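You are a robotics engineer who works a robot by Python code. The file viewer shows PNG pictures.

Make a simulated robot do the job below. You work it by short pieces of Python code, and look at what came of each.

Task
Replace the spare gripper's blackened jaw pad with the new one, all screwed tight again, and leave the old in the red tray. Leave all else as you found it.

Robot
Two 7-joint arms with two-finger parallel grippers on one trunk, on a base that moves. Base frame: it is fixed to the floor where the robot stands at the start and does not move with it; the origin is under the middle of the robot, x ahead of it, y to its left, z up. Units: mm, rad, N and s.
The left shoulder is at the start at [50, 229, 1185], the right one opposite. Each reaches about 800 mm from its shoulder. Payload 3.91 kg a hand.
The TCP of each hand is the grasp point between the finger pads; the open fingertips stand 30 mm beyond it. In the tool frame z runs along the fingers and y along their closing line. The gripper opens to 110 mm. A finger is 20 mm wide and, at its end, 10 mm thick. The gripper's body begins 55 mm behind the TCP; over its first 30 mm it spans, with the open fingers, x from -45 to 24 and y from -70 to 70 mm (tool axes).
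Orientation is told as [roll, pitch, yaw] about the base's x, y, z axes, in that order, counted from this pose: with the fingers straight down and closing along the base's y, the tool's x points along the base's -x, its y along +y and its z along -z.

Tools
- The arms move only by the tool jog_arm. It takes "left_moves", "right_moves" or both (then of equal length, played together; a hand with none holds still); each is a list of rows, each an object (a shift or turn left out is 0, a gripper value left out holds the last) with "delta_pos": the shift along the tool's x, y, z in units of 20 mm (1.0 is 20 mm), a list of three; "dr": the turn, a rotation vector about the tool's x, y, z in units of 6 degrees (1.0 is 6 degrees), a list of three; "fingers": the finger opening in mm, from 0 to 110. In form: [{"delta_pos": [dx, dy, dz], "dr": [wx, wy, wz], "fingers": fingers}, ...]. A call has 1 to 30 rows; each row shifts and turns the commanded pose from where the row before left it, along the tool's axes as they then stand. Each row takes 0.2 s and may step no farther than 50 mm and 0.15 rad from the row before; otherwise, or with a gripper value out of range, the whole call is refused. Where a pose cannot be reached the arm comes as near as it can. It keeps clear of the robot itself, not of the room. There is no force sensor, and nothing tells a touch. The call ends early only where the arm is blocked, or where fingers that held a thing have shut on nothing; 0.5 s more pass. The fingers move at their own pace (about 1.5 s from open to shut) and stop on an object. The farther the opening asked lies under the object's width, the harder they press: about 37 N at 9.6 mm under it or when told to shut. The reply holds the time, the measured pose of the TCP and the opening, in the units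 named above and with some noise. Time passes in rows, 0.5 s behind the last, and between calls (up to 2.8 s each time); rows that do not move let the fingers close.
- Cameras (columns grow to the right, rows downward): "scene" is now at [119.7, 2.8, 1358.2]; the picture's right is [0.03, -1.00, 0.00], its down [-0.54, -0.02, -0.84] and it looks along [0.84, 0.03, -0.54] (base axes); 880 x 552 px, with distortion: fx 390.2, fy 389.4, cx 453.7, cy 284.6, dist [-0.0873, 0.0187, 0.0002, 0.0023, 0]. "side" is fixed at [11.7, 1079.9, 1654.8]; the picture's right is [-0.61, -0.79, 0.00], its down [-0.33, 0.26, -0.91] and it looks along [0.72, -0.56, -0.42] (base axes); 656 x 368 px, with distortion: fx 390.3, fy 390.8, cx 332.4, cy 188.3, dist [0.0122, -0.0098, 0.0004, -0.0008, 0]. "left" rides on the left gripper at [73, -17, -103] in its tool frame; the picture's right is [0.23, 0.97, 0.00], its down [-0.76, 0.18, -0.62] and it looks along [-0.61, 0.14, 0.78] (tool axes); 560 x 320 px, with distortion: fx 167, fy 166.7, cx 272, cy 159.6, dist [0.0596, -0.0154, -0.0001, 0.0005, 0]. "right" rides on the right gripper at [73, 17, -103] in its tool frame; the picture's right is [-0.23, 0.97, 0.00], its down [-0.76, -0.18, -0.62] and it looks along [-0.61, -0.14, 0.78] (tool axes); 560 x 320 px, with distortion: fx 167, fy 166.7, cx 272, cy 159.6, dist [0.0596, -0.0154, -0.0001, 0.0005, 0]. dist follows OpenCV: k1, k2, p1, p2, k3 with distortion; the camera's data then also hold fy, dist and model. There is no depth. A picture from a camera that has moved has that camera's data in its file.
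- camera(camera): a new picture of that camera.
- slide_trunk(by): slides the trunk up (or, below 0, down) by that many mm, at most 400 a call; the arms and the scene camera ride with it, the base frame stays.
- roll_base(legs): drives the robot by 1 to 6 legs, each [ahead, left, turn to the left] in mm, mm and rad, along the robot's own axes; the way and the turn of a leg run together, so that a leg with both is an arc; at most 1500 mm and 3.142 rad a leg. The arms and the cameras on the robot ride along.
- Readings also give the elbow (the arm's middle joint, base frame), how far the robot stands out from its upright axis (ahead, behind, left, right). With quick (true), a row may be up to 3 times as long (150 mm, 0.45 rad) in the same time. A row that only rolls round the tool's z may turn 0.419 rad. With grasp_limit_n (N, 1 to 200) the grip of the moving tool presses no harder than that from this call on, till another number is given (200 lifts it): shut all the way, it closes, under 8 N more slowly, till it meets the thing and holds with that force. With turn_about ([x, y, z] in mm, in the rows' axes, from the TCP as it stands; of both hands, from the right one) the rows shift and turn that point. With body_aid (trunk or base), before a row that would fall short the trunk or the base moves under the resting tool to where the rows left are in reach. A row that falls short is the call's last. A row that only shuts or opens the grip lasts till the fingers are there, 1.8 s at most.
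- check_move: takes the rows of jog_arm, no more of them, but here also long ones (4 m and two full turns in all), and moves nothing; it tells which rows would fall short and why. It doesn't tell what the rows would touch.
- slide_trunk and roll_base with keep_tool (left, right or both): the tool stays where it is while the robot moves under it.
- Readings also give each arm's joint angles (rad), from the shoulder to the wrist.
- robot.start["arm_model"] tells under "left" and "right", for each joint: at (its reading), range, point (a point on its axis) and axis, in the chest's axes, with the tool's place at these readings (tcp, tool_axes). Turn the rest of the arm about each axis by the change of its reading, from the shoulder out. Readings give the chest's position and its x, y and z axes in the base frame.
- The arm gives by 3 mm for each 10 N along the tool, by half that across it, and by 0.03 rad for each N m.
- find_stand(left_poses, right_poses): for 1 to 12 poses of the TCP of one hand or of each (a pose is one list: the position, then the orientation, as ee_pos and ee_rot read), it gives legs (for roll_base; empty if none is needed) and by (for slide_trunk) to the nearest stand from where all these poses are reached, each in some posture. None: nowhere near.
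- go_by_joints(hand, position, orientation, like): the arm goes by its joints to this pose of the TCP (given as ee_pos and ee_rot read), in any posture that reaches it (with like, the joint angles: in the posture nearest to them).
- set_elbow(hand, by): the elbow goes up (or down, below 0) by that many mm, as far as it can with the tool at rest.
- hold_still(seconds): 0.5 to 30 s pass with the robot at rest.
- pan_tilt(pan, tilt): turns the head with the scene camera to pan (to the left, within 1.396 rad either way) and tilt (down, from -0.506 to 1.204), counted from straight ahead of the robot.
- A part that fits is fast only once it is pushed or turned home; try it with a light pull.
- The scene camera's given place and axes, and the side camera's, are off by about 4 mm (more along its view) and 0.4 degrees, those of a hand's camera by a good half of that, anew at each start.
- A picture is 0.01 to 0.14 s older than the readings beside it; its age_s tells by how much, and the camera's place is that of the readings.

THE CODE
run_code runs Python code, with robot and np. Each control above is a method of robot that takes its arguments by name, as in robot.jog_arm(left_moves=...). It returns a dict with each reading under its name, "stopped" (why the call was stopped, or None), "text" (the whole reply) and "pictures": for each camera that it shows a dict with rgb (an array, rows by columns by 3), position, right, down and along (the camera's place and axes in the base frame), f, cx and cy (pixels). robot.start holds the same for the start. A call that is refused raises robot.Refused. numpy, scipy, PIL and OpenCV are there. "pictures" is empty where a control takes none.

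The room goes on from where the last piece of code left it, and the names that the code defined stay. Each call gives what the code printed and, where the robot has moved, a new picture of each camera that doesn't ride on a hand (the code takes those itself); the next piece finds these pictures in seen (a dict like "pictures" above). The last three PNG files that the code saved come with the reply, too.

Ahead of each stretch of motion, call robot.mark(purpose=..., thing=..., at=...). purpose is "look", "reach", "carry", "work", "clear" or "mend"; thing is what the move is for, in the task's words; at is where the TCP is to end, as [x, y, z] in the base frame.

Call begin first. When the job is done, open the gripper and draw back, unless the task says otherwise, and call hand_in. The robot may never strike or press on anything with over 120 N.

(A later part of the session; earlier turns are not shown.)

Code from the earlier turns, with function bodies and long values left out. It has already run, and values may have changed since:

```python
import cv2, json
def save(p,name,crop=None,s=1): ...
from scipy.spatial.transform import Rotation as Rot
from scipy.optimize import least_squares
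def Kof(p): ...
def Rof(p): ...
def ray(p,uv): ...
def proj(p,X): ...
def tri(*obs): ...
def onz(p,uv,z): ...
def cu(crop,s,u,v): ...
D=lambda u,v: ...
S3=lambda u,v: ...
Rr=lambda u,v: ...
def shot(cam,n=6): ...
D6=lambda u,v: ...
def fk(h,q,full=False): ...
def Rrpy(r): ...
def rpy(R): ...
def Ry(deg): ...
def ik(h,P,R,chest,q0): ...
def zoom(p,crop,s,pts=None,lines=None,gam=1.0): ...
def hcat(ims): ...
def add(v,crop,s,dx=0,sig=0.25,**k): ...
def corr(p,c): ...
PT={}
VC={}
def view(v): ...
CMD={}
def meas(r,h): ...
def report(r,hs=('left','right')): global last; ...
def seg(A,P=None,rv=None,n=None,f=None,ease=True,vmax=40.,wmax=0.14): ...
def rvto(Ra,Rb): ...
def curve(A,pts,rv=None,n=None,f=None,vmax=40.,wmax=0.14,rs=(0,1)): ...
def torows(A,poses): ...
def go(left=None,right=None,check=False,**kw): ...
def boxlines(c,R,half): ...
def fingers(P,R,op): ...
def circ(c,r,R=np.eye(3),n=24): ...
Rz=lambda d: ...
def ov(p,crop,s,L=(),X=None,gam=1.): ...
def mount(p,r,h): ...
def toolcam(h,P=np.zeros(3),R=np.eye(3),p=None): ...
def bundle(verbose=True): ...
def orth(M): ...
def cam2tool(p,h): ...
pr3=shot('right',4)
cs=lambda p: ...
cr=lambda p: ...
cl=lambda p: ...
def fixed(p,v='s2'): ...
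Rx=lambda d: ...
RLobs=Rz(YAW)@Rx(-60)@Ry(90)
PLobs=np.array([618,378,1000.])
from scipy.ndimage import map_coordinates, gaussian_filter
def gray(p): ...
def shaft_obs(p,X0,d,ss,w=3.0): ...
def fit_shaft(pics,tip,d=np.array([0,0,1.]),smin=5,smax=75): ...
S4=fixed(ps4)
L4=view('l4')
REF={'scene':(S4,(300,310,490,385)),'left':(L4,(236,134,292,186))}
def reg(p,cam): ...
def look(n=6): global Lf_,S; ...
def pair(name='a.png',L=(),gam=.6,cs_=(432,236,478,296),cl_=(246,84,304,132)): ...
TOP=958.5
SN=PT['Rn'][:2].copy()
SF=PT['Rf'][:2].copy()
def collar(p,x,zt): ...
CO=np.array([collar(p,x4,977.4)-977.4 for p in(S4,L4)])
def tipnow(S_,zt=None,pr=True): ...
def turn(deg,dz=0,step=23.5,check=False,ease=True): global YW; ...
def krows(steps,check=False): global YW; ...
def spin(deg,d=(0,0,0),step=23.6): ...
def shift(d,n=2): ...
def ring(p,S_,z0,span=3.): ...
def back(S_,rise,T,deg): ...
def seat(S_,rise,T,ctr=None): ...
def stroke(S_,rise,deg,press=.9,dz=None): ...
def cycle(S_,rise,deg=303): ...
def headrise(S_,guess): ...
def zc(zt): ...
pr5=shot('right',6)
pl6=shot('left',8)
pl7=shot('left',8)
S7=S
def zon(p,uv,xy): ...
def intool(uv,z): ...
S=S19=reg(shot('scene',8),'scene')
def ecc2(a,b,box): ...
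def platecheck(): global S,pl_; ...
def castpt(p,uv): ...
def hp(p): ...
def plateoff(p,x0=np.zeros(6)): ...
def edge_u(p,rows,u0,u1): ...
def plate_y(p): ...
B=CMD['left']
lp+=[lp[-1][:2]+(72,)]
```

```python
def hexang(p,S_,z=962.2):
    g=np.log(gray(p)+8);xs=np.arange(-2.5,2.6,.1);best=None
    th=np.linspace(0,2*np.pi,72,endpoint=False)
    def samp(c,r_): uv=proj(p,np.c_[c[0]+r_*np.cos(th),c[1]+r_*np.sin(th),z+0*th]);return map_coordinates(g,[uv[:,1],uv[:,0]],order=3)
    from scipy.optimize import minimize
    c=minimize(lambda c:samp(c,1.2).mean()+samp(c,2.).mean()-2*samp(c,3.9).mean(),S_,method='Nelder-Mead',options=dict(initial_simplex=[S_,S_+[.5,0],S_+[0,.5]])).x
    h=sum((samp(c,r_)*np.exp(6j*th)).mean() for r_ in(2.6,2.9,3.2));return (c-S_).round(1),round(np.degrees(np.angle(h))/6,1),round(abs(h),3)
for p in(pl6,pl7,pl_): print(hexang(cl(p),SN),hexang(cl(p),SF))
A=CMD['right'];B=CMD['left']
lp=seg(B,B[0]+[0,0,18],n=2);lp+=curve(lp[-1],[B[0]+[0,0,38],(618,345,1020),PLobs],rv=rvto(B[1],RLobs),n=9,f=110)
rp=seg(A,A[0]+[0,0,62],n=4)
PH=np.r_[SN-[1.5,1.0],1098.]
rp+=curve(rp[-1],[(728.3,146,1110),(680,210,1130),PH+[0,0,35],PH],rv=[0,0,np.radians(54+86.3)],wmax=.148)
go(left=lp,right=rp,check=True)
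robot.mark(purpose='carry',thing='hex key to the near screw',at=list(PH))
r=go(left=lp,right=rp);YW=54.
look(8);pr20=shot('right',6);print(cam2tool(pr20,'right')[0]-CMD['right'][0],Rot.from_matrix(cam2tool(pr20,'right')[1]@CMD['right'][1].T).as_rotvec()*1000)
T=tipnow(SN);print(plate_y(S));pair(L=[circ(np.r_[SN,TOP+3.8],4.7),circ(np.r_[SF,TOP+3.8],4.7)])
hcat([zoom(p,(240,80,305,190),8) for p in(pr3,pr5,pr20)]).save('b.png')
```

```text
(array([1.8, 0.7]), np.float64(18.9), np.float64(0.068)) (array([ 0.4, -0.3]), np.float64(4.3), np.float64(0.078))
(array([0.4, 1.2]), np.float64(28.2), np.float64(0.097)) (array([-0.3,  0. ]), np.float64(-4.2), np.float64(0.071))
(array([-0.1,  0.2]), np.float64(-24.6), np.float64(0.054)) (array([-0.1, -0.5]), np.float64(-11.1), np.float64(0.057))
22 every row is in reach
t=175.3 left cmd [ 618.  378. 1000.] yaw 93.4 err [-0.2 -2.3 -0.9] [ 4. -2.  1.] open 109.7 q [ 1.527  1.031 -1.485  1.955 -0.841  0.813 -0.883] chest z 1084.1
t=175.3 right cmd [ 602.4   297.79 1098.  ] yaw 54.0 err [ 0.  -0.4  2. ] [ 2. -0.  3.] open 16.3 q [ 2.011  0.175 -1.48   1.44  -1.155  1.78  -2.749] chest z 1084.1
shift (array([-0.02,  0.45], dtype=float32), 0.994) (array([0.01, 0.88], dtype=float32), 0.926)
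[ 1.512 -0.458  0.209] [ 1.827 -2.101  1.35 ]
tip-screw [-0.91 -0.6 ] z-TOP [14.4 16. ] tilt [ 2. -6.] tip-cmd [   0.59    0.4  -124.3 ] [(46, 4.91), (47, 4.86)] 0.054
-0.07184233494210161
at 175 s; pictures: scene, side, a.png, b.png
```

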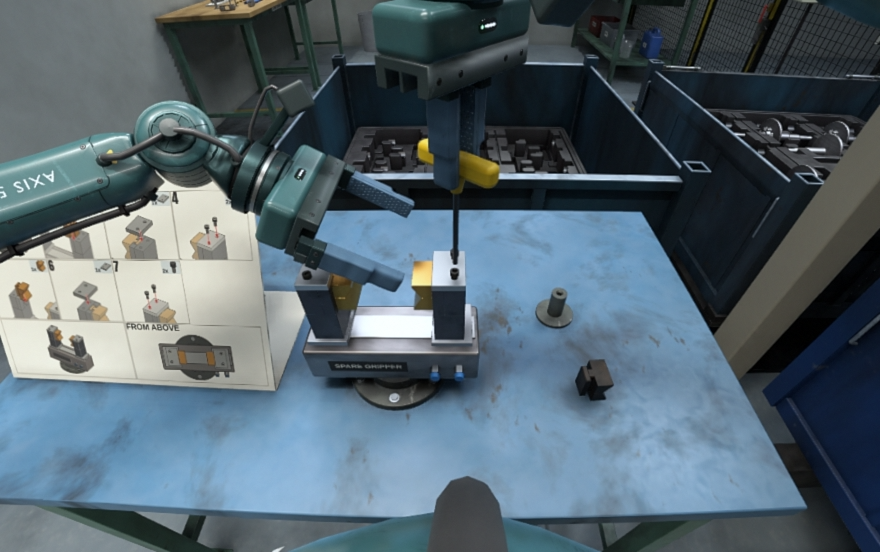

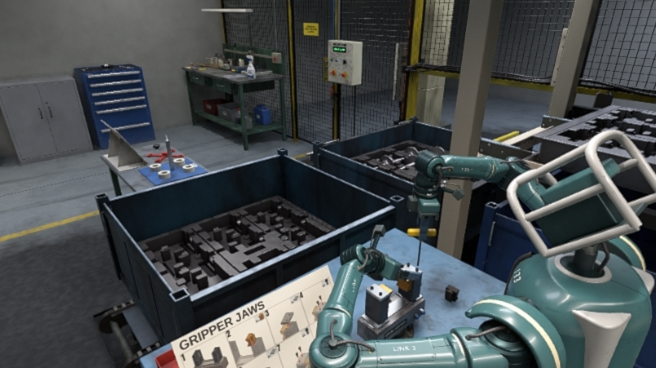

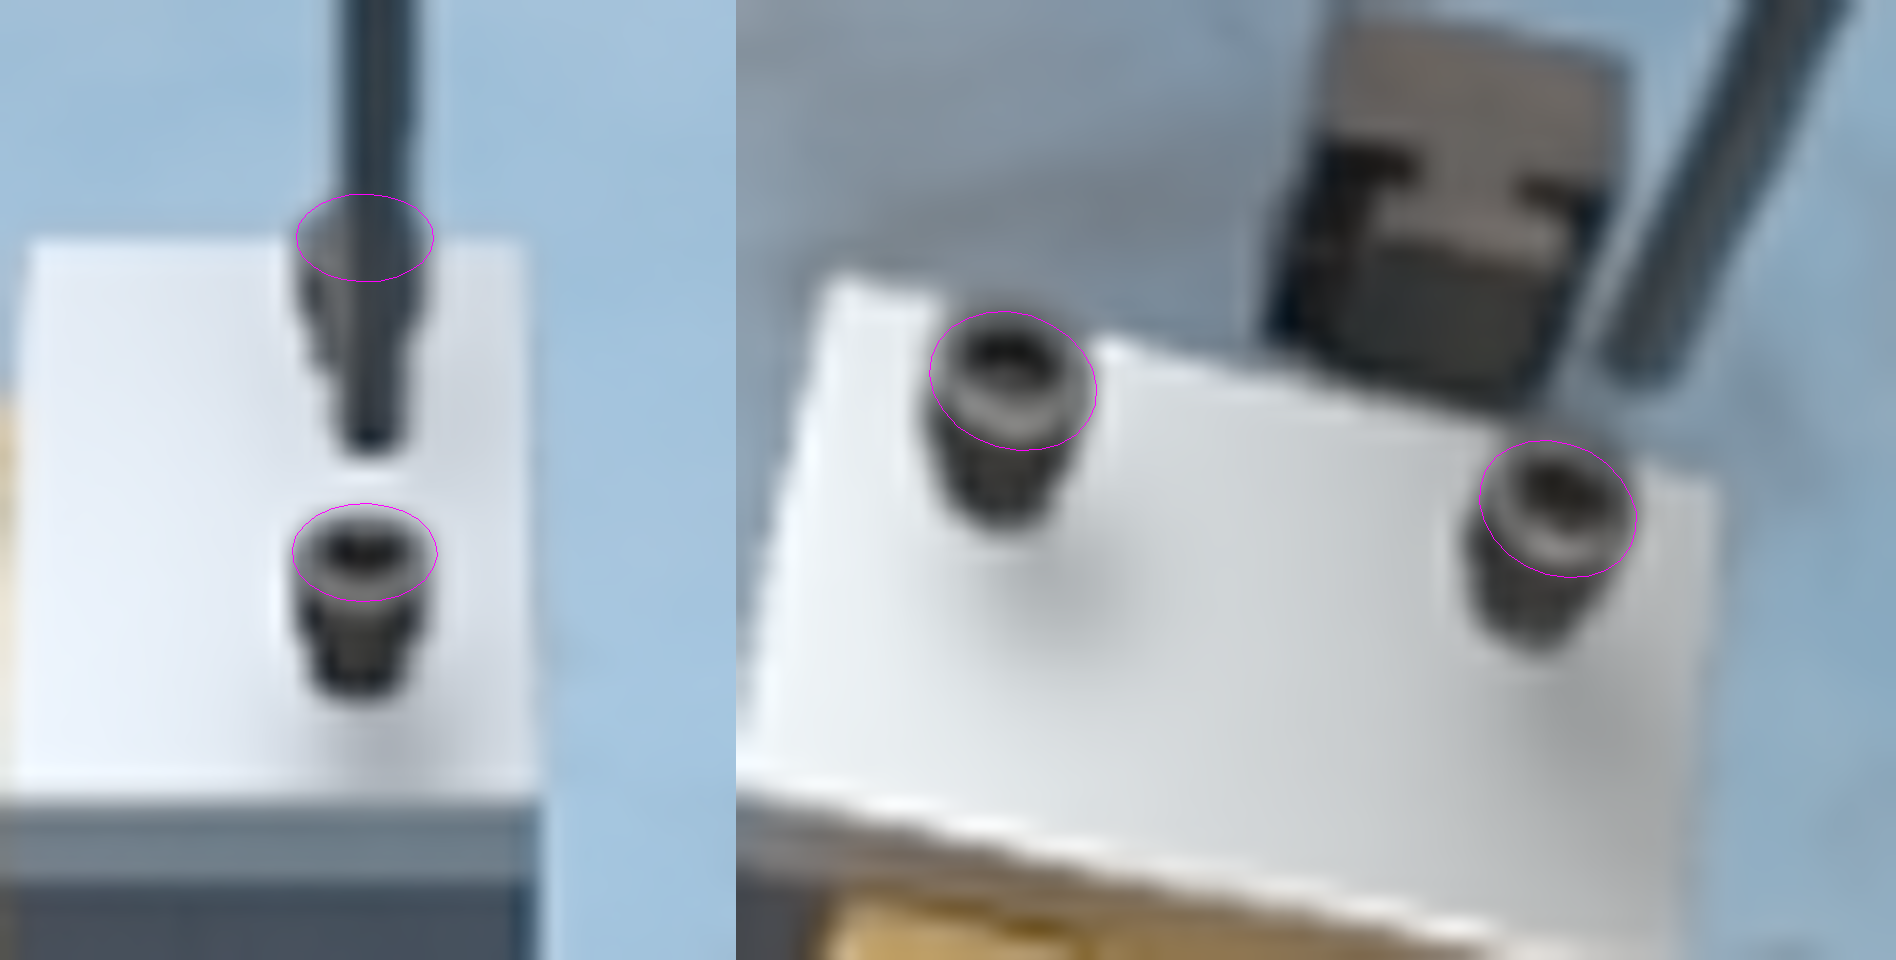

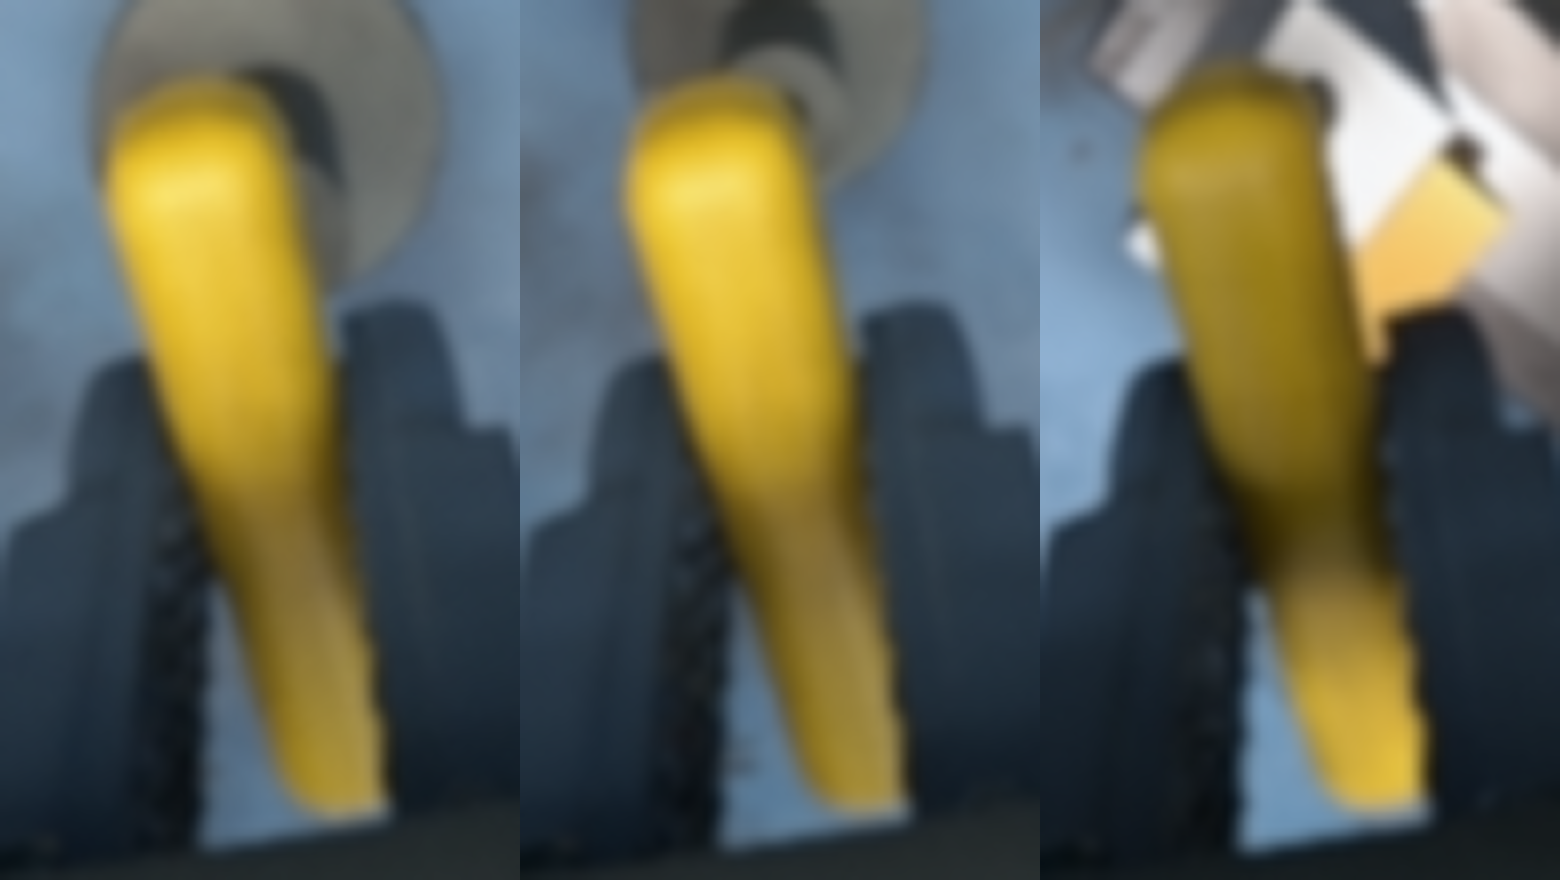

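```python
pl20=shot('left',10)
# photometric pose fit against the first view on the table top, gripper body and plate
def hp2(p,a=.8,b=3): g=np.log(gray(p).astype(float)+15);return gaussian_filter(g,a)-gaussian_filter(g,b)
def region(poly3,z):
    poly=np.array(poly3,np.float32)/3;o=[]
    x0,y0=poly.min(0).astype(int);x1,y1=poly.max(0).astype(int)
    for v in range(max(y0,2),y1):
        for u in range(x0,x1):
            if cv2.pointPolygonTest(poly,(float(u),float(v)),False)>0:o.append((u,v))
    o=np.array(o);return o,np.array([onz(L4,q,z) for q in o])
regs=[region([(260,200),(400,10),(760,90),(740,220),(620,220),(600,310),(300,420),(100,420)],760),region([(625,275),(725,275),(725,335),(625,335)],762),region([(950,170),(1015,170),(1015,380),(920,380)],760),
      region([(722,340),(895,355),(890,405),(722,378)],952.2),region([(690,485),(875,500),(865,560),(685,540)],858)]
UV=np.vstack([a for a,b in regs]);XX=np.vstack([b for a,b in regs]);rf=hp2(L4)[UV[:,1],UV[:,0]]
def leftpose(p):
    base=cl(p);g=hp2(p)
    def f(x):
        uv=proj(corr(base,x*[1,1,1,.001,.001,.001]),XX);return np.r_[(map_coordinates(g,[uv[:,1],uv[:,0]],order=3)-rf)/.1,x/[1,1,1,3,3,3]]
    s=least_squares(f,VC['l4']*[1,1,1,1000,1000,1000],loss='soft_l1',f_scale=.5);print(s.x);return corr(base,s.x*[1,1,1,.001,.001,.001])
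L20=leftpose(pl20);print(L20['position']-L4['position'])
REF['left']=(L20,(236,134,292,186));Lf_=reg(pl20,'left')
def tipnow(S_,zt=None,pr=True):
    zt=CMD['right'][0][2]-LEN if zt is None else zt
    x,a,b=fit_shaft([S,Lf_],np.r_[S_,zt],smin=12)
    z=np.array([collar(p,x,zt) for p in(S,Lf_)])-CO
    T=np.r_[x[:2],z.mean()]
    if pr: print('tip-screw',(x[:2]-S_).round(2),'z-TOP',(z-TOP).round(2),'tilt',(x[2:]*1000).round(0),'tip-cmd',(T-CMD['right'][0]).round(2),a,b)
    return T
LEN=125.
T=tipnow(SN);headrise(SN,3.8);headrise(SF,3.8)
pair(L=[circ(np.r_[SN,TOP+3.8],4.7),circ(np.r_[SF,TOP+3.8],4.7),circ(T,2.5),np.array([PT[k] for k in('PnL','PnR','PfR','PfL','PnL')])])
```

```text
[-0.004 -0.792 -1.105  0.618 -0.249  0.611]
[-0.143 -2.844 -0.143]
tip-screw [-0.78 -0.61] z-TOP [14.3 15.4] tilt [ 4. -6.] tip-cmd [   0.72    0.39 -124.65] [(46, 4.9), (45, 4.82)] 0.056
head rise [3.87 4.36]
head rise [4.1  4.39]
at 175 s; pictures: a.png
```

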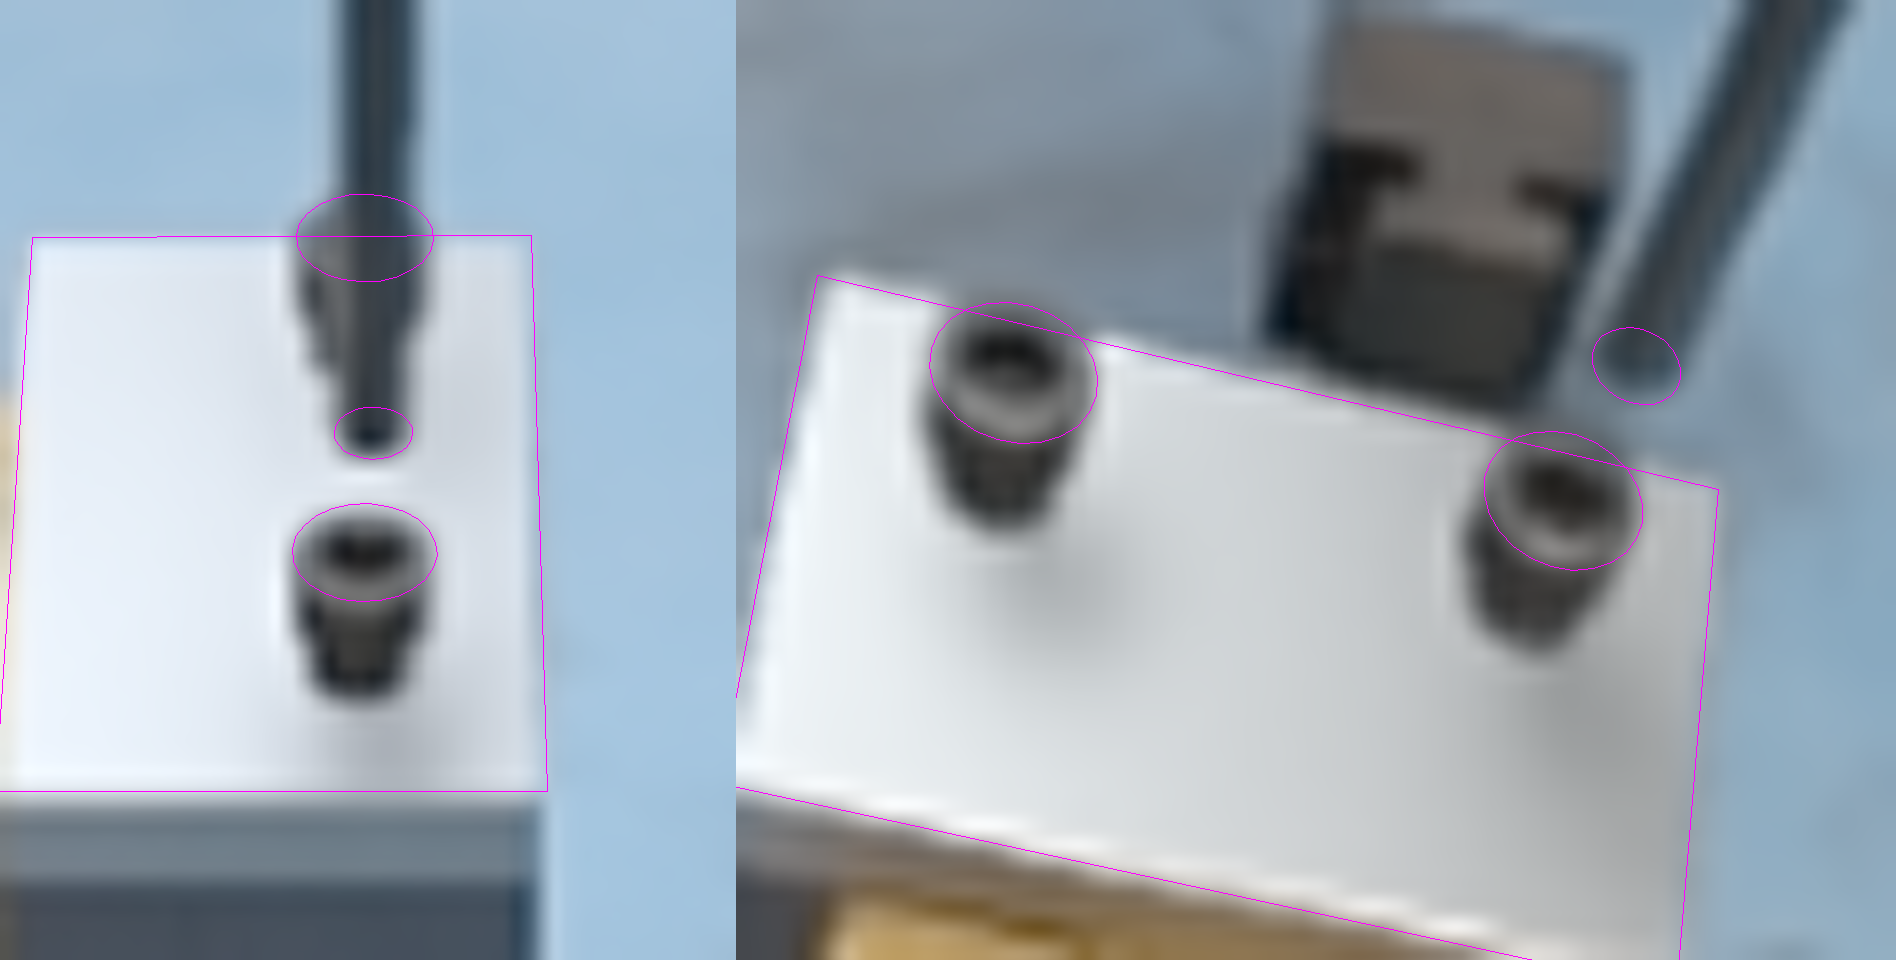

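```python
ECC=CMD['right'][1].T@np.array([-.6,.1,0])
def zc(zt): return zt+LEN-CMD['right'][0][2]
rise=3.9
robot.mark(purpose='work',thing='near screw: seat the key',at=[603.2,298.4,1083])
krows([([.7,.5,zc(TOP+rise+1.3)*.5],0),([0,0,zc(TOP+rise+1.3)*.35],0),([0,0,zc(TOP+rise+1.3)*.15],0)])
look(6);T=tipnow(SN)
FREE=[np.array([.7,.4])]*3
T=seat(SN,rise,T);headrise(SN,rise);print(plate_y(S))
pair()
```

```text
t=176.3 right cmd [ 603.1   298.29 1088.7 ] yaw 54.0 err [ 0.9 -0.4  1.8] [ 2. -1. -3.] open 16.3 q [ 1.995  0.178 -1.489  1.454 -1.169  1.765 -2.742] chest z 1084.1
shift (array([0.07, 0.43], dtype=float32), 0.995) (array([ 0.01, -0.2 ], dtype=float32), 0.998)
tip-screw [0.31 0.46] z-TOP [4.4  5.25] tilt [  4. -15.] tip-cmd [   1.11    0.96 -125.37] [(50, 5.12), (46, 4.79)] 0.05
t=177.3 right cmd [ 602.93  298.02 1085.6 ] yaw 54.0 err [0.9 0.2 0.6] [ 2. -1. -3.] open 16.3 q [ 1.99   0.182 -1.491  1.463 -1.173  1.759 -2.738] chest z 1084.1
shift (array([-0.01,  0.41], dtype=float32), 0.995) (array([-0.03, -0.15], dtype=float32), 0.999)
tip-screw [0.11 0.34] z-TOP [1.35 1.9 ] tilt [  4. -14.] tip-cmd [   1.08    1.12 -125.47] [(50, 5.12), (49, 4.77)] 0.07
head rise [4.05 4.39]
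-0.029479119754090562
at 177 s; pictures: scene, side, a.png
```

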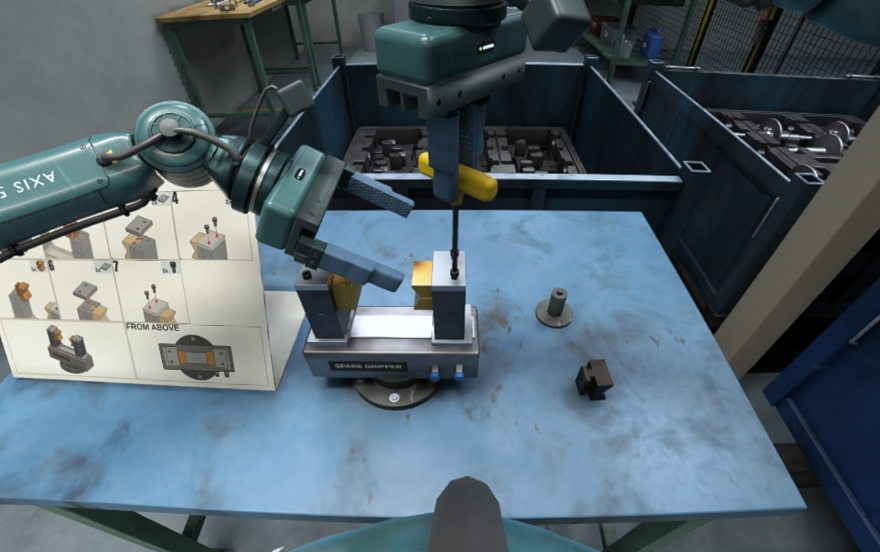

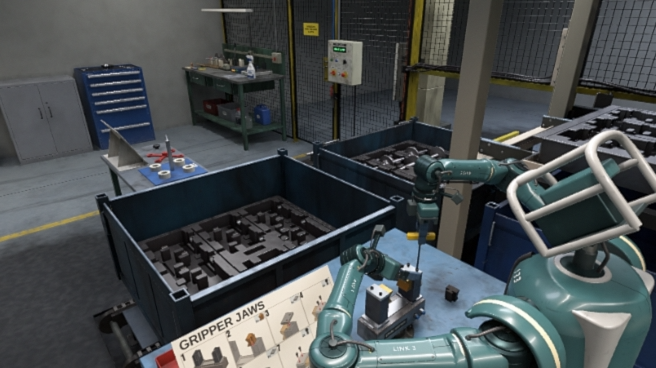

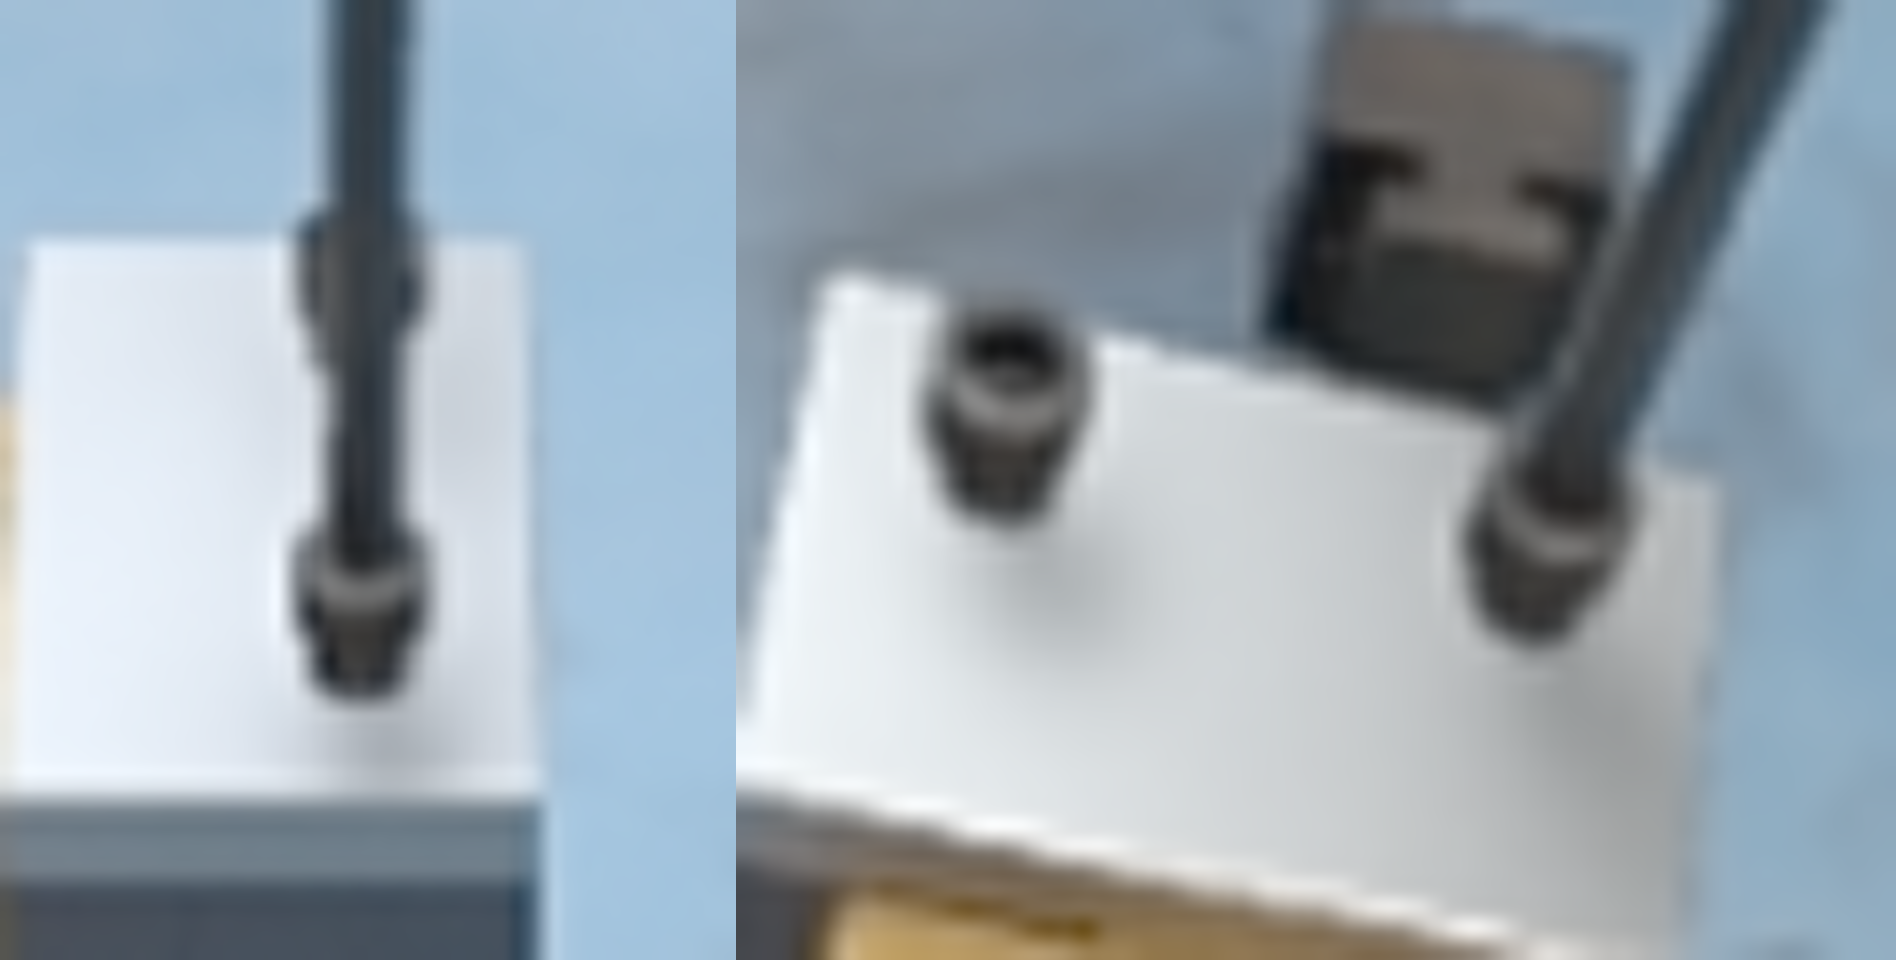

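```python
LEN=125.4;ECC=CMD['right'][1].T@np.array([-.4,.6,0])
robot.mark(purpose='work',thing='near screw: screw in',at=[603,298,1082])
krows(shift([0,-.2,-2.5],2)+[([0,0,-.03],-12)]*8)
look(8);T=tipnow(SN);headrise(SN,3.7);print(plate_y(S));pair()
```

```text
t=179.8 right cmd [ 601.89  298.08 1082.86] yaw -42.0 err [-0.3 -0.7  2. ] [ 6. -1. -3.] open 16.3 q [ 2.149  0.182 -1.693  1.471 -1.005  1.613 -1.129] chest z 1083.5
shift (array([-0.02, -0.26], dtype=float32), 0.986) (array([-0.05, -0.29], dtype=float32), 0.994)
tip-screw [0.04 0.3 ] z-TOP [0.41 0.71] tilt [-11.  -4.] tip-cmd [   2.05    1.01 -123.8 ] [(53, 4.84), (48, 5.31)] 0.087
head rise [4.08 4.24]
0.0397184116548965
at 180 s; pictures: scene, side, a.png
```

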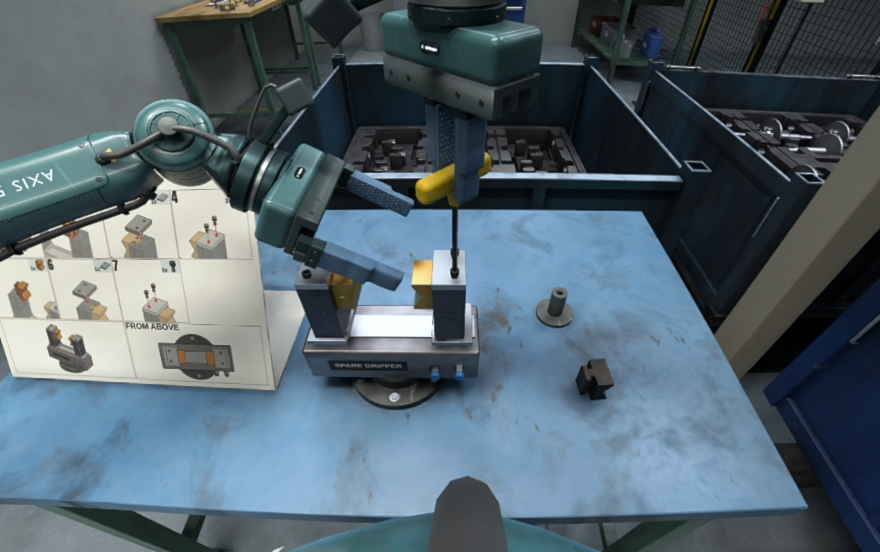

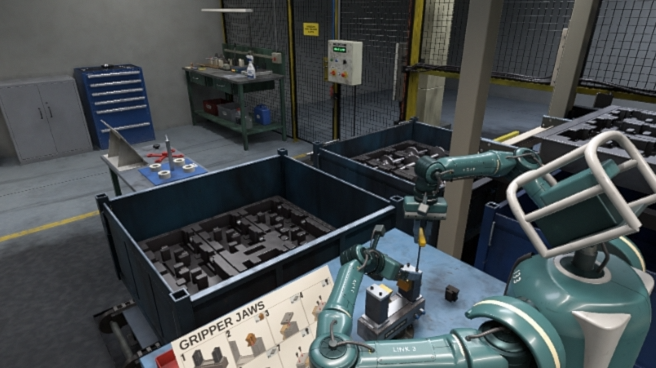

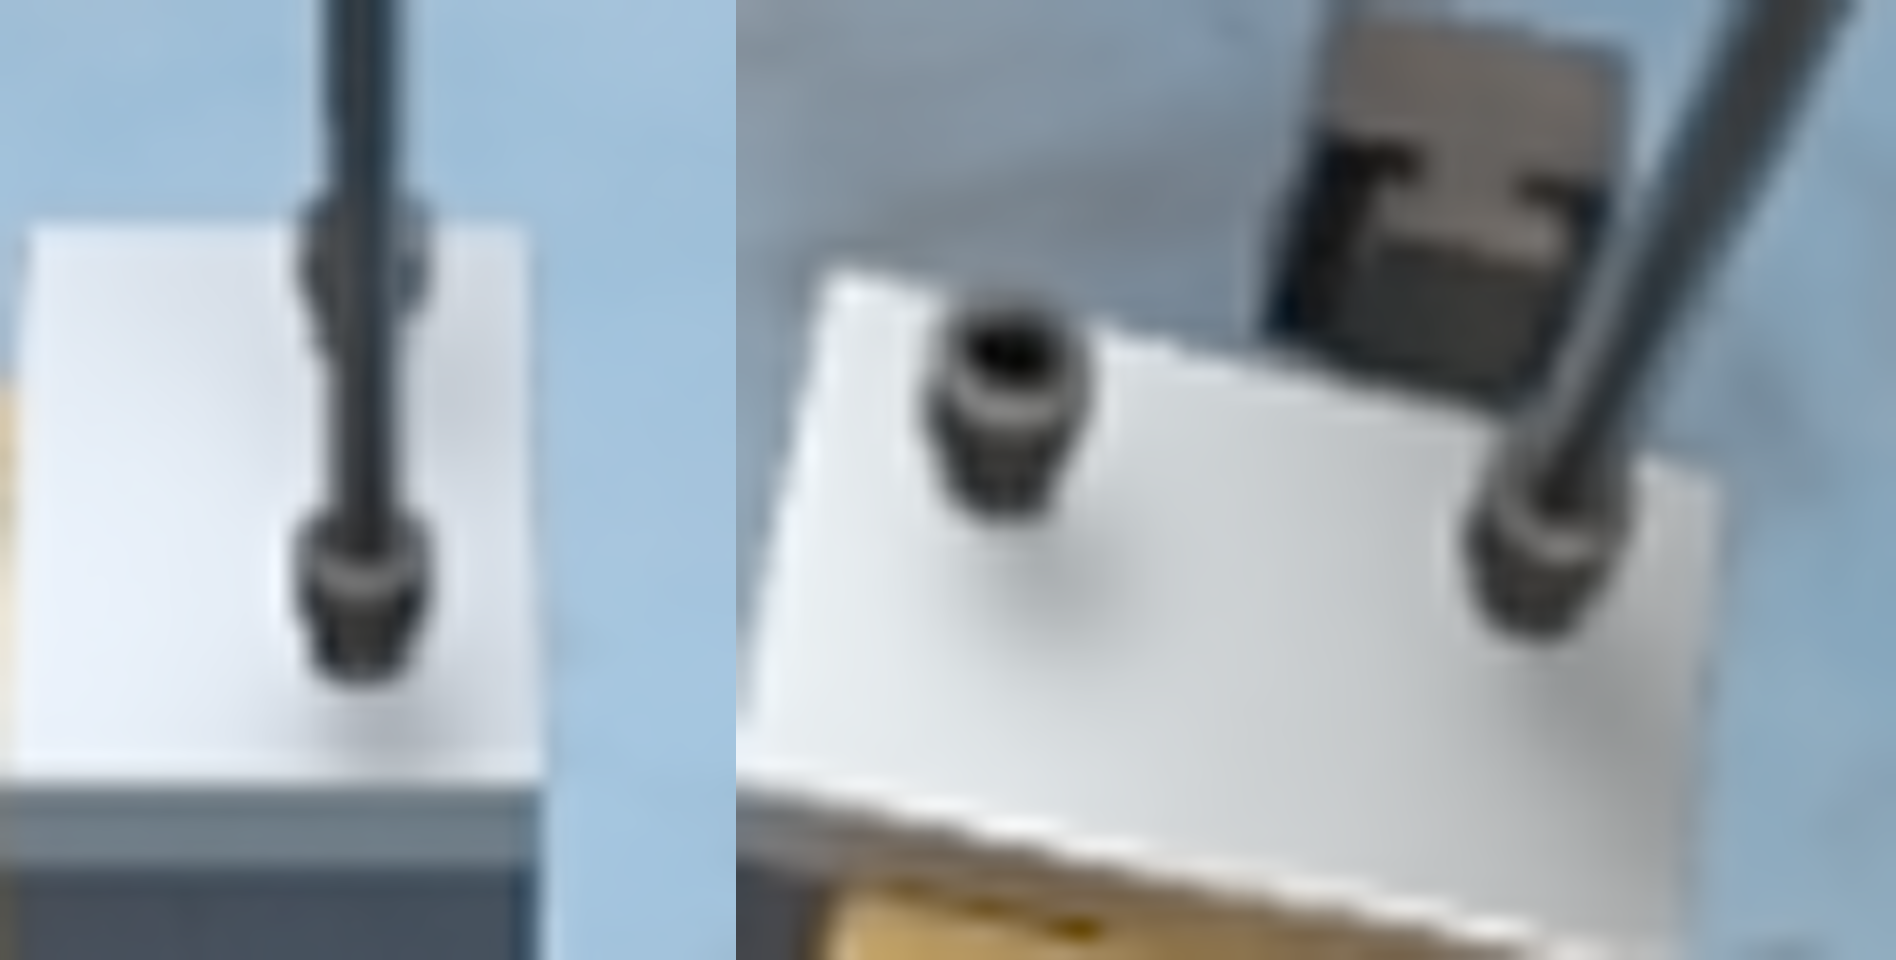

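```python
ECC=Ry(54).T@np.array([-.8,.6,0])
krows(spin(-208,[0,0,-.4],step=20))
look(8);T=tipnow(SN);rise=headrise(SN,3.3);print(plate_y(S));pair()
```

```text
t=182.5 right cmd [ 603.51  299.14 1082.46] yaw 110.0 err [ 0.2 -0.   1.9] [ 4.  0. -6.] open 16.3 q [ 2.532  0.016 -2.227  1.461 -0.492  1.316  2.18 ] chest z 1083.9
shift (array([ 0.01, -0.16], dtype=float32), 0.997) (array([ 0.06, -0.4 ], dtype=float32), 0.993)
tip-screw [0.04 0.04] z-TOP [-0.59 -0.14] tilt [6. 1.] tip-cmd [   0.42   -0.32 -124.33] [(51, 5.03), (48, 4.71)] 0.042
head rise [3.35 3.62]
0.05411478739594827
at 182 s; pictures: scene, side, a.png
```

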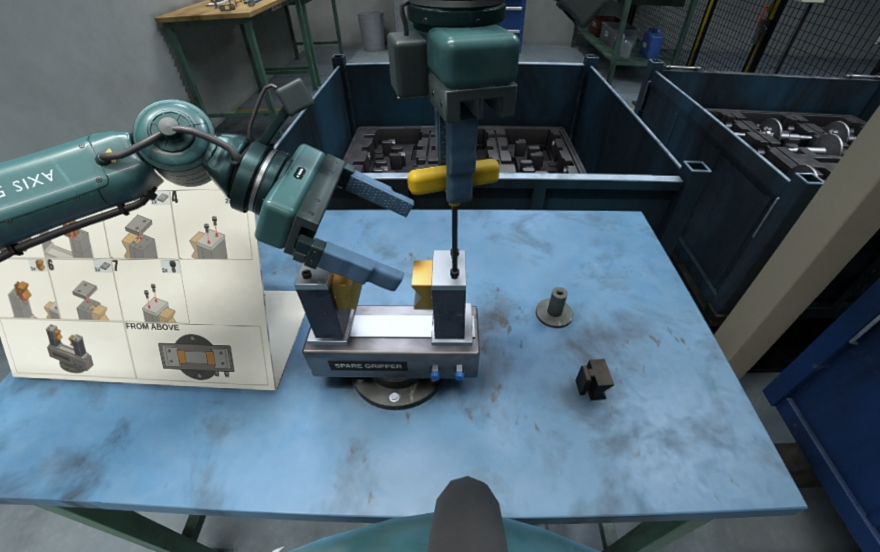

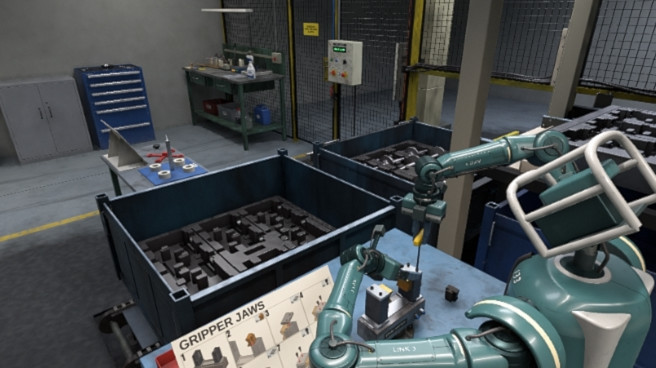

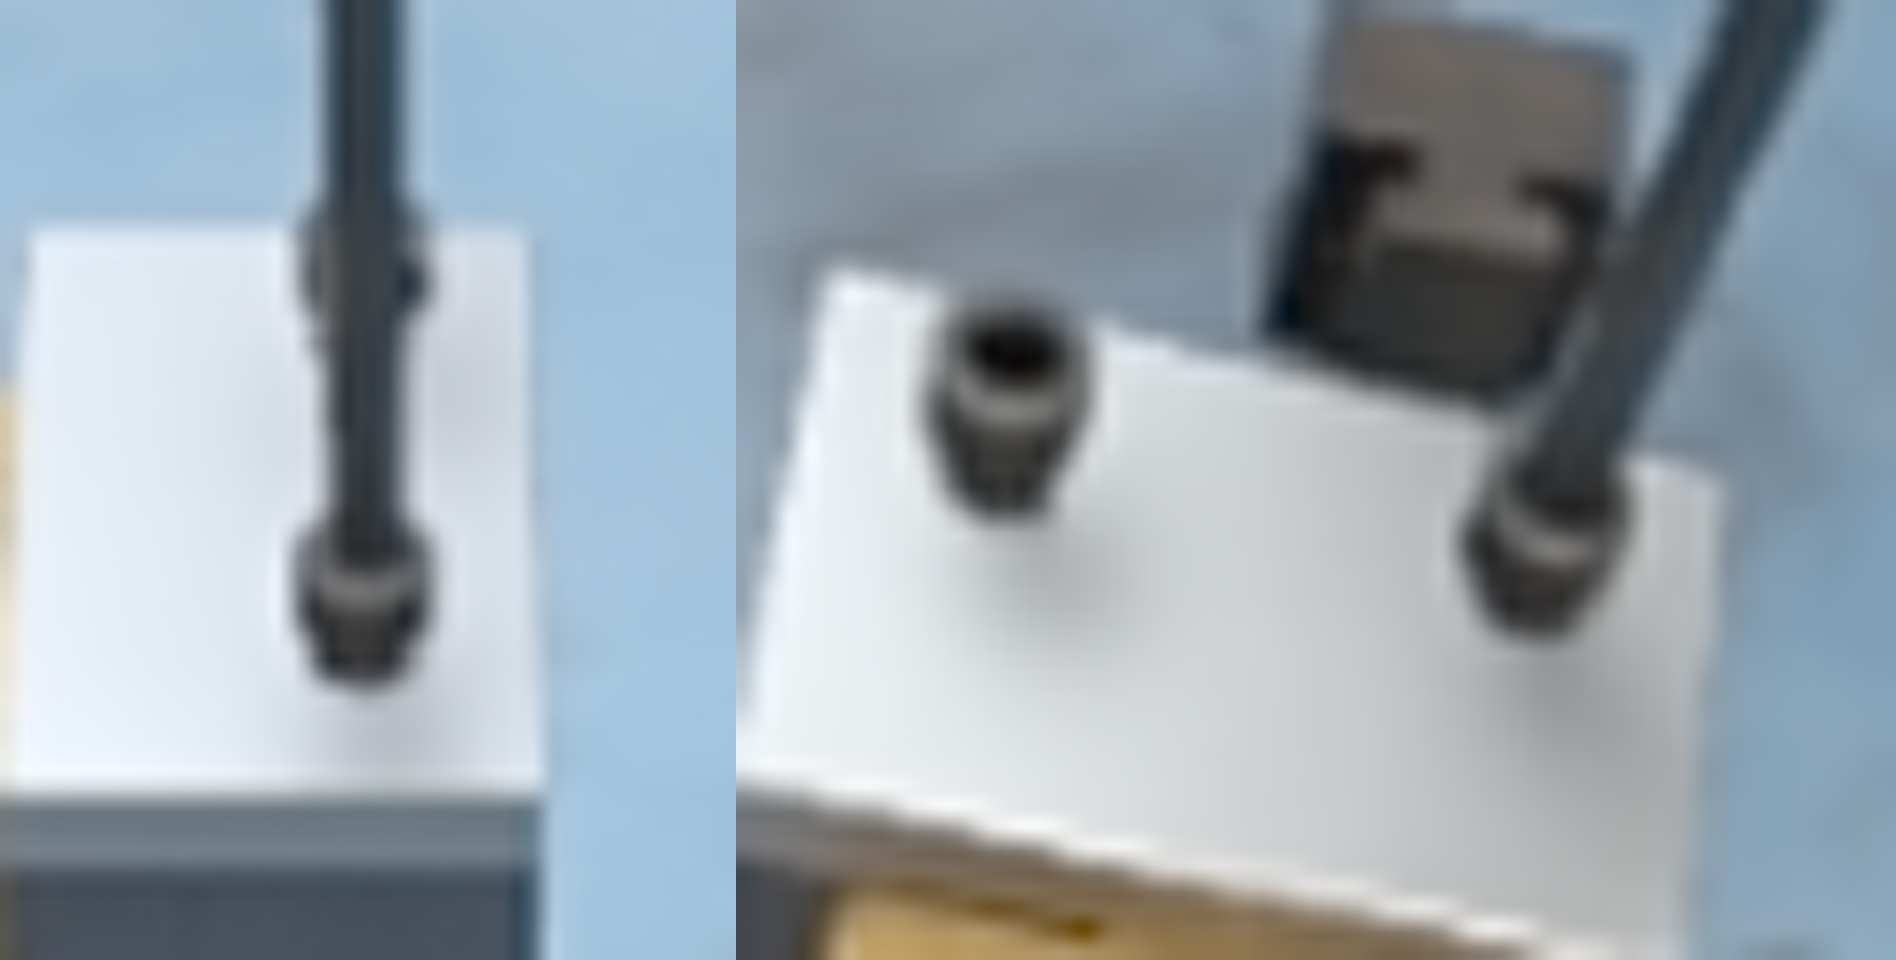

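```python
def stroke(S_,rise,deg,press=1.1,dz=None):
    dz=deg/360 if dz is None else dz
    krows(shift([0,0,zc(TOP+rise-3.6-press)],2)+spin(deg,[0,0,dz]));look(8);T=tipnow(S_);return headrise(S_,rise+dz),T
def cycle(S_,rise,deg):
    krows(shift([0,0,zc(TOP+rise+2.5)],2)+spin(-deg));look(6);T=tipnow(S_);r1=headrise(S_,rise)
    if abs(r1-rise)>.8: pair();raise RuntimeError('screw moved')
    rise=(r1+rise)/2
    seat(S_,rise,T)
    r2,T=stroke(S_,rise,deg);print('--- gained',round(r2-rise,2),'rise',round(r2,2),'depth',round(T[2]-TOP-r2,2));return r2
for i in range(3):
    r0=rise;rise=cycle(SN,rise,-305)
    if rise>r0-.4: break
print(plate_y(S));pair()
```

```text
t=186.0 right cmd [ 603.38  298.23 1089.88] yaw 55.0 err [ 0.1 -0.3  2. ] [ 3.  1. -2.] open 16.3 q [ 1.969  0.176 -1.447  1.45  -1.192  1.796 -2.747] chest z 1085.6
shift (array([0.08, 0.38], dtype=float32), 0.995) (array([-0.07, -0.42], dtype=float32), 0.994)
tip-screw [-1.12 -0.9 ] z-TOP [6.68 7.78] tilt [11. -3.] tip-cmd [  -0.6    -0.34 -124.15] [(47, 5.13), (49, 4.8)] 0.055
head rise [3.1  3.73]
t=187.3 right cmd [ 603.99  298.81 1085.55] yaw 55.0 err [-0.3  0.2  2.4] [ 4. -0.  0.] open 16.3 q [ 1.963  0.175 -1.452  1.457 -1.199  1.787 -2.747] chest z 1085.6
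shift (array([-0.02,  0.42], dtype=float32), 0.995) (array([ 0.03, -0.33], dtype=float32), 0.996)
tip-screw [-0.83 -0.03] z-TOP [2.45 3.3 ] tilt [10.  1.] tip-cmd [  -0.93   -0.05 -124.18] [(52, 5.05), (53, 4.8)] 0.057
t=187.8 right cmd [ 604.74  298.83 1085.55] yaw 55.0 err [-0.9  0.6  2.7] [ 1. -1.  0.] open 16.3 q [ 1.963  0.171 -1.452  1.454 -1.201  1.789 -2.747] chest z 1085.6
shift (array([-0.07,  0.41], dtype=float32), 0.994) (array([ 0.  , -0.28], dtype=float32), 0.997)
tip-screw [-0.72  0.52] z-TOP [2.35 3.2 ] tilt [10.  3.] tip-cmd [  -1.56    0.48 -124.27] [(52, 5.15), (50, 4.81)] 0.058
t=188.3 right cmd [ 605.39  298.36 1085.55] yaw 55.0 err [ 0.  -0.4  2.8] [ 4. -0.  0.] open 16.3 q [ 1.962  0.175 -1.45   1.452 -1.201  1.789 -2.751] chest z 1085.6
shift (array([0.01, 0.4 ], dtype=float32), 0.995) (array([-0.03, -0.34], dtype=float32), 0.996)
tip-screw [0.05 0.01] z-TOP [2.   3.15] tilt [11.  0.] tip-cmd [  -1.44    0.43 -124.47] [(51, 5.12), (48, 4.83)] 0.076
t=192.0 right cmd [ 605.53  299.28 1081.8 ] yaw 110.0 err [-0.8 -1.   1.1] [ 2.  3. -4.] open 16.3 q [ 2.517  0.023 -2.211  1.456 -0.513  1.326  2.189] chest z 1084.9
shift (array([ 0.  , -0.04], dtype=float32), 0.999) (array([-0.05, -0.4 ], dtype=float32), 0.992)
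tip-screw [0.11 0.1 ] z-TOP [-1.65 -0.65] tilt [13. -1.] tip-cmd [  -1.52   -0.39 -124.45] [(51, 5.07), (44, 4.71)] 0.049
head rise [2.47 2.71]
--- gained -0.86 rise 2.59 depth -3.74
t=195.7 right cmd [ 605.39  298.36 1088.99] yaw 55.0 err [ 0.9 -0.4  2.1] [ 2.  5. -6.] open 16.3 q [ 1.969  0.173 -1.45   1.443 -1.194  1.794 -2.749] chest z 1084.8
shift (array([-0.07, -0.04], dtype=float32), 0.999) (array([ 0.05, -0.31], dtype=float32), 0.996)
tip-screw [0.62 0.33] z-TOP [5.44 5.94] tilt [ 9. -8.] tip-cmd [  -0.87    0.76 -124.8 ] [(49, 5.11), (44, 4.8)] 0.053
head rise [2.34 2.89]
t=196.5 right cmd [ 604.25  298.18 1084.7 ] yaw 55.0 err [-0.1 -0.6  2.5] [ 2.  5. -5.] open 16.3 q [ 1.963  0.178 -1.452  1.457 -1.197  1.789 -2.745] chest z 1084.8
shift (array([-0.  , -0.03], dtype=float32), 0.999) (array([ 0.02, -0.33], dtype=float32), 0.996)
tip-screw [-0.52 -0.39] z-TOP [2.  2.6] tilt [11. -9.] tip-cmd [  -0.86    0.22 -123.9 ] [(49, 4.99), (58, 4.81)] 0.062
t=196.8 right cmd [ 604.71  298.53 1084.7 ] yaw 55.0 err [-0.6 -1.   2.5] [ 4.  4. -5.] open 16.3 q [ 1.963  0.178 -1.452  1.457 -1.197  1.789 -2.745] chest z 1084.8
shift (array([-0.05, -0.05], dtype=float32), 0.999) (array([ 0.01, -0.32], dtype=float32), 0.996)
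tip-screw [-0.43 -0.55] z-TOP [1.75 2.55] tilt [10. -8.] tip-cmd [  -1.25   -0.29 -124.05] [(49, 5.01), (53, 4.79)] 0.065
t=197.4 right cmd [ 605.1   299.02 1084.7 ] yaw 55.0 err [-0.4 -0.7  1.7] [-1.  4. -6.] open 16.3 q [ 1.962  0.173 -1.454  1.45  -1.199  1.789 -2.745] chest z 1084.9
shift (array([-0.09, -0.05], dtype=float32), 0.999) (array([-0.  , -0.32], dtype=float32), 0.996)
tip-screw [0.32 0.31] z-TOP [1.15 2.25] tilt [10. -6.] tip-cmd [  -0.88    0.07 -124.5 ] [(51, 5.08), (46, 4.81)] 0.052
t=201.0 right cmd [ 605.24  299.93 1080.96] yaw 110.0 err [ 0.4 -0.8  1.4] [ 1.  4. -5.] open 16.3 q [ 2.527  0.009 -2.227  1.452 -0.494  1.321  2.178] chest z 1084.4
shift (array([-0.07, -0.28], dtype=float32), 0.991) (array([-0.17, -0.41], dtype=float32), 0.988)
tip-screw [0.13 0.2 ] z-TOP [-2.14 -1.69] tilt [15. -0.] tip-cmd [  -1.21   -0.95 -124.38] [(52, 5.04), (45, 4.71)] 0.056
head rise [1.84 1.9 ]
--- gained -0.73 rise 1.87 depth -3.79
t=204.6 right cmd [ 605.1   299.02 1088.27] yaw 55.0 err [ 0.9 -0.7  1.5] [ 3. -3. -1.] open 16.3 q [ 1.927  0.166 -1.398  1.449 -1.243  1.831 -2.737] chest z 1085.0
shift (array([-0.09,  0.12], dtype=float32), 0.999) (array([ 0.04, -0.3 ], dtype=float32), 0.996)
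tip-screw [0.7  0.27] z-TOP [4.52 5.07] tilt [13. -4.] tip-cmd [  -0.5     0.04 -124.97] [(50, 5.07), (44, 4.84)] 0.053
head rise [1.57 1.87]
t=205.6 right cmd [ 604.13  298.6  1083.89] yaw 55.0 err [-0.5  0.7  0.4] [ 0. -1. -3.] open 16.3 q [ 1.92   0.169 -1.401  1.461 -1.246  1.824 -2.728] chest z 1085.0
shift (array([-0.11,  0.13], dtype=float32), 0.999) (array([ 0.01, -0.26], dtype=float32), 0.997)
tip-screw [-0.24  0.21] z-TOP [-0.71  0.14] tilt [12. -5.] tip-cmd [  -0.47    0.4  -125.67] [(51, 5.04), (55, 4.79)] 0.071
t=209.1 right cmd [ 604.27  299.51 1080.15] yaw 110.0 err [-0.2 -1.1  1.9] [ 5. -2. -4.] open 16.3 q [ 2.503  0.037 -2.185  1.47  -0.548  1.326  2.218] chest z 1084.8
shift (array([ 0.05, -0.11], dtype=float32), 0.999) (array([-0.11, -0.42], dtype=float32), 0.992)
tip-screw [0.03 0.09] z-TOP [-3.5 -2.5] tilt [ 8. -3.] tip-cmd [  -0.33   -0.63 -124.65] [(51, 5.0), (48, 4.68)] 0.055
head rise [0.9  1.02]
--- gained -0.83 rise 0.96 depth -3.96
0.027559701566289053
at 209 s; pictures: scene, side, a.png
```

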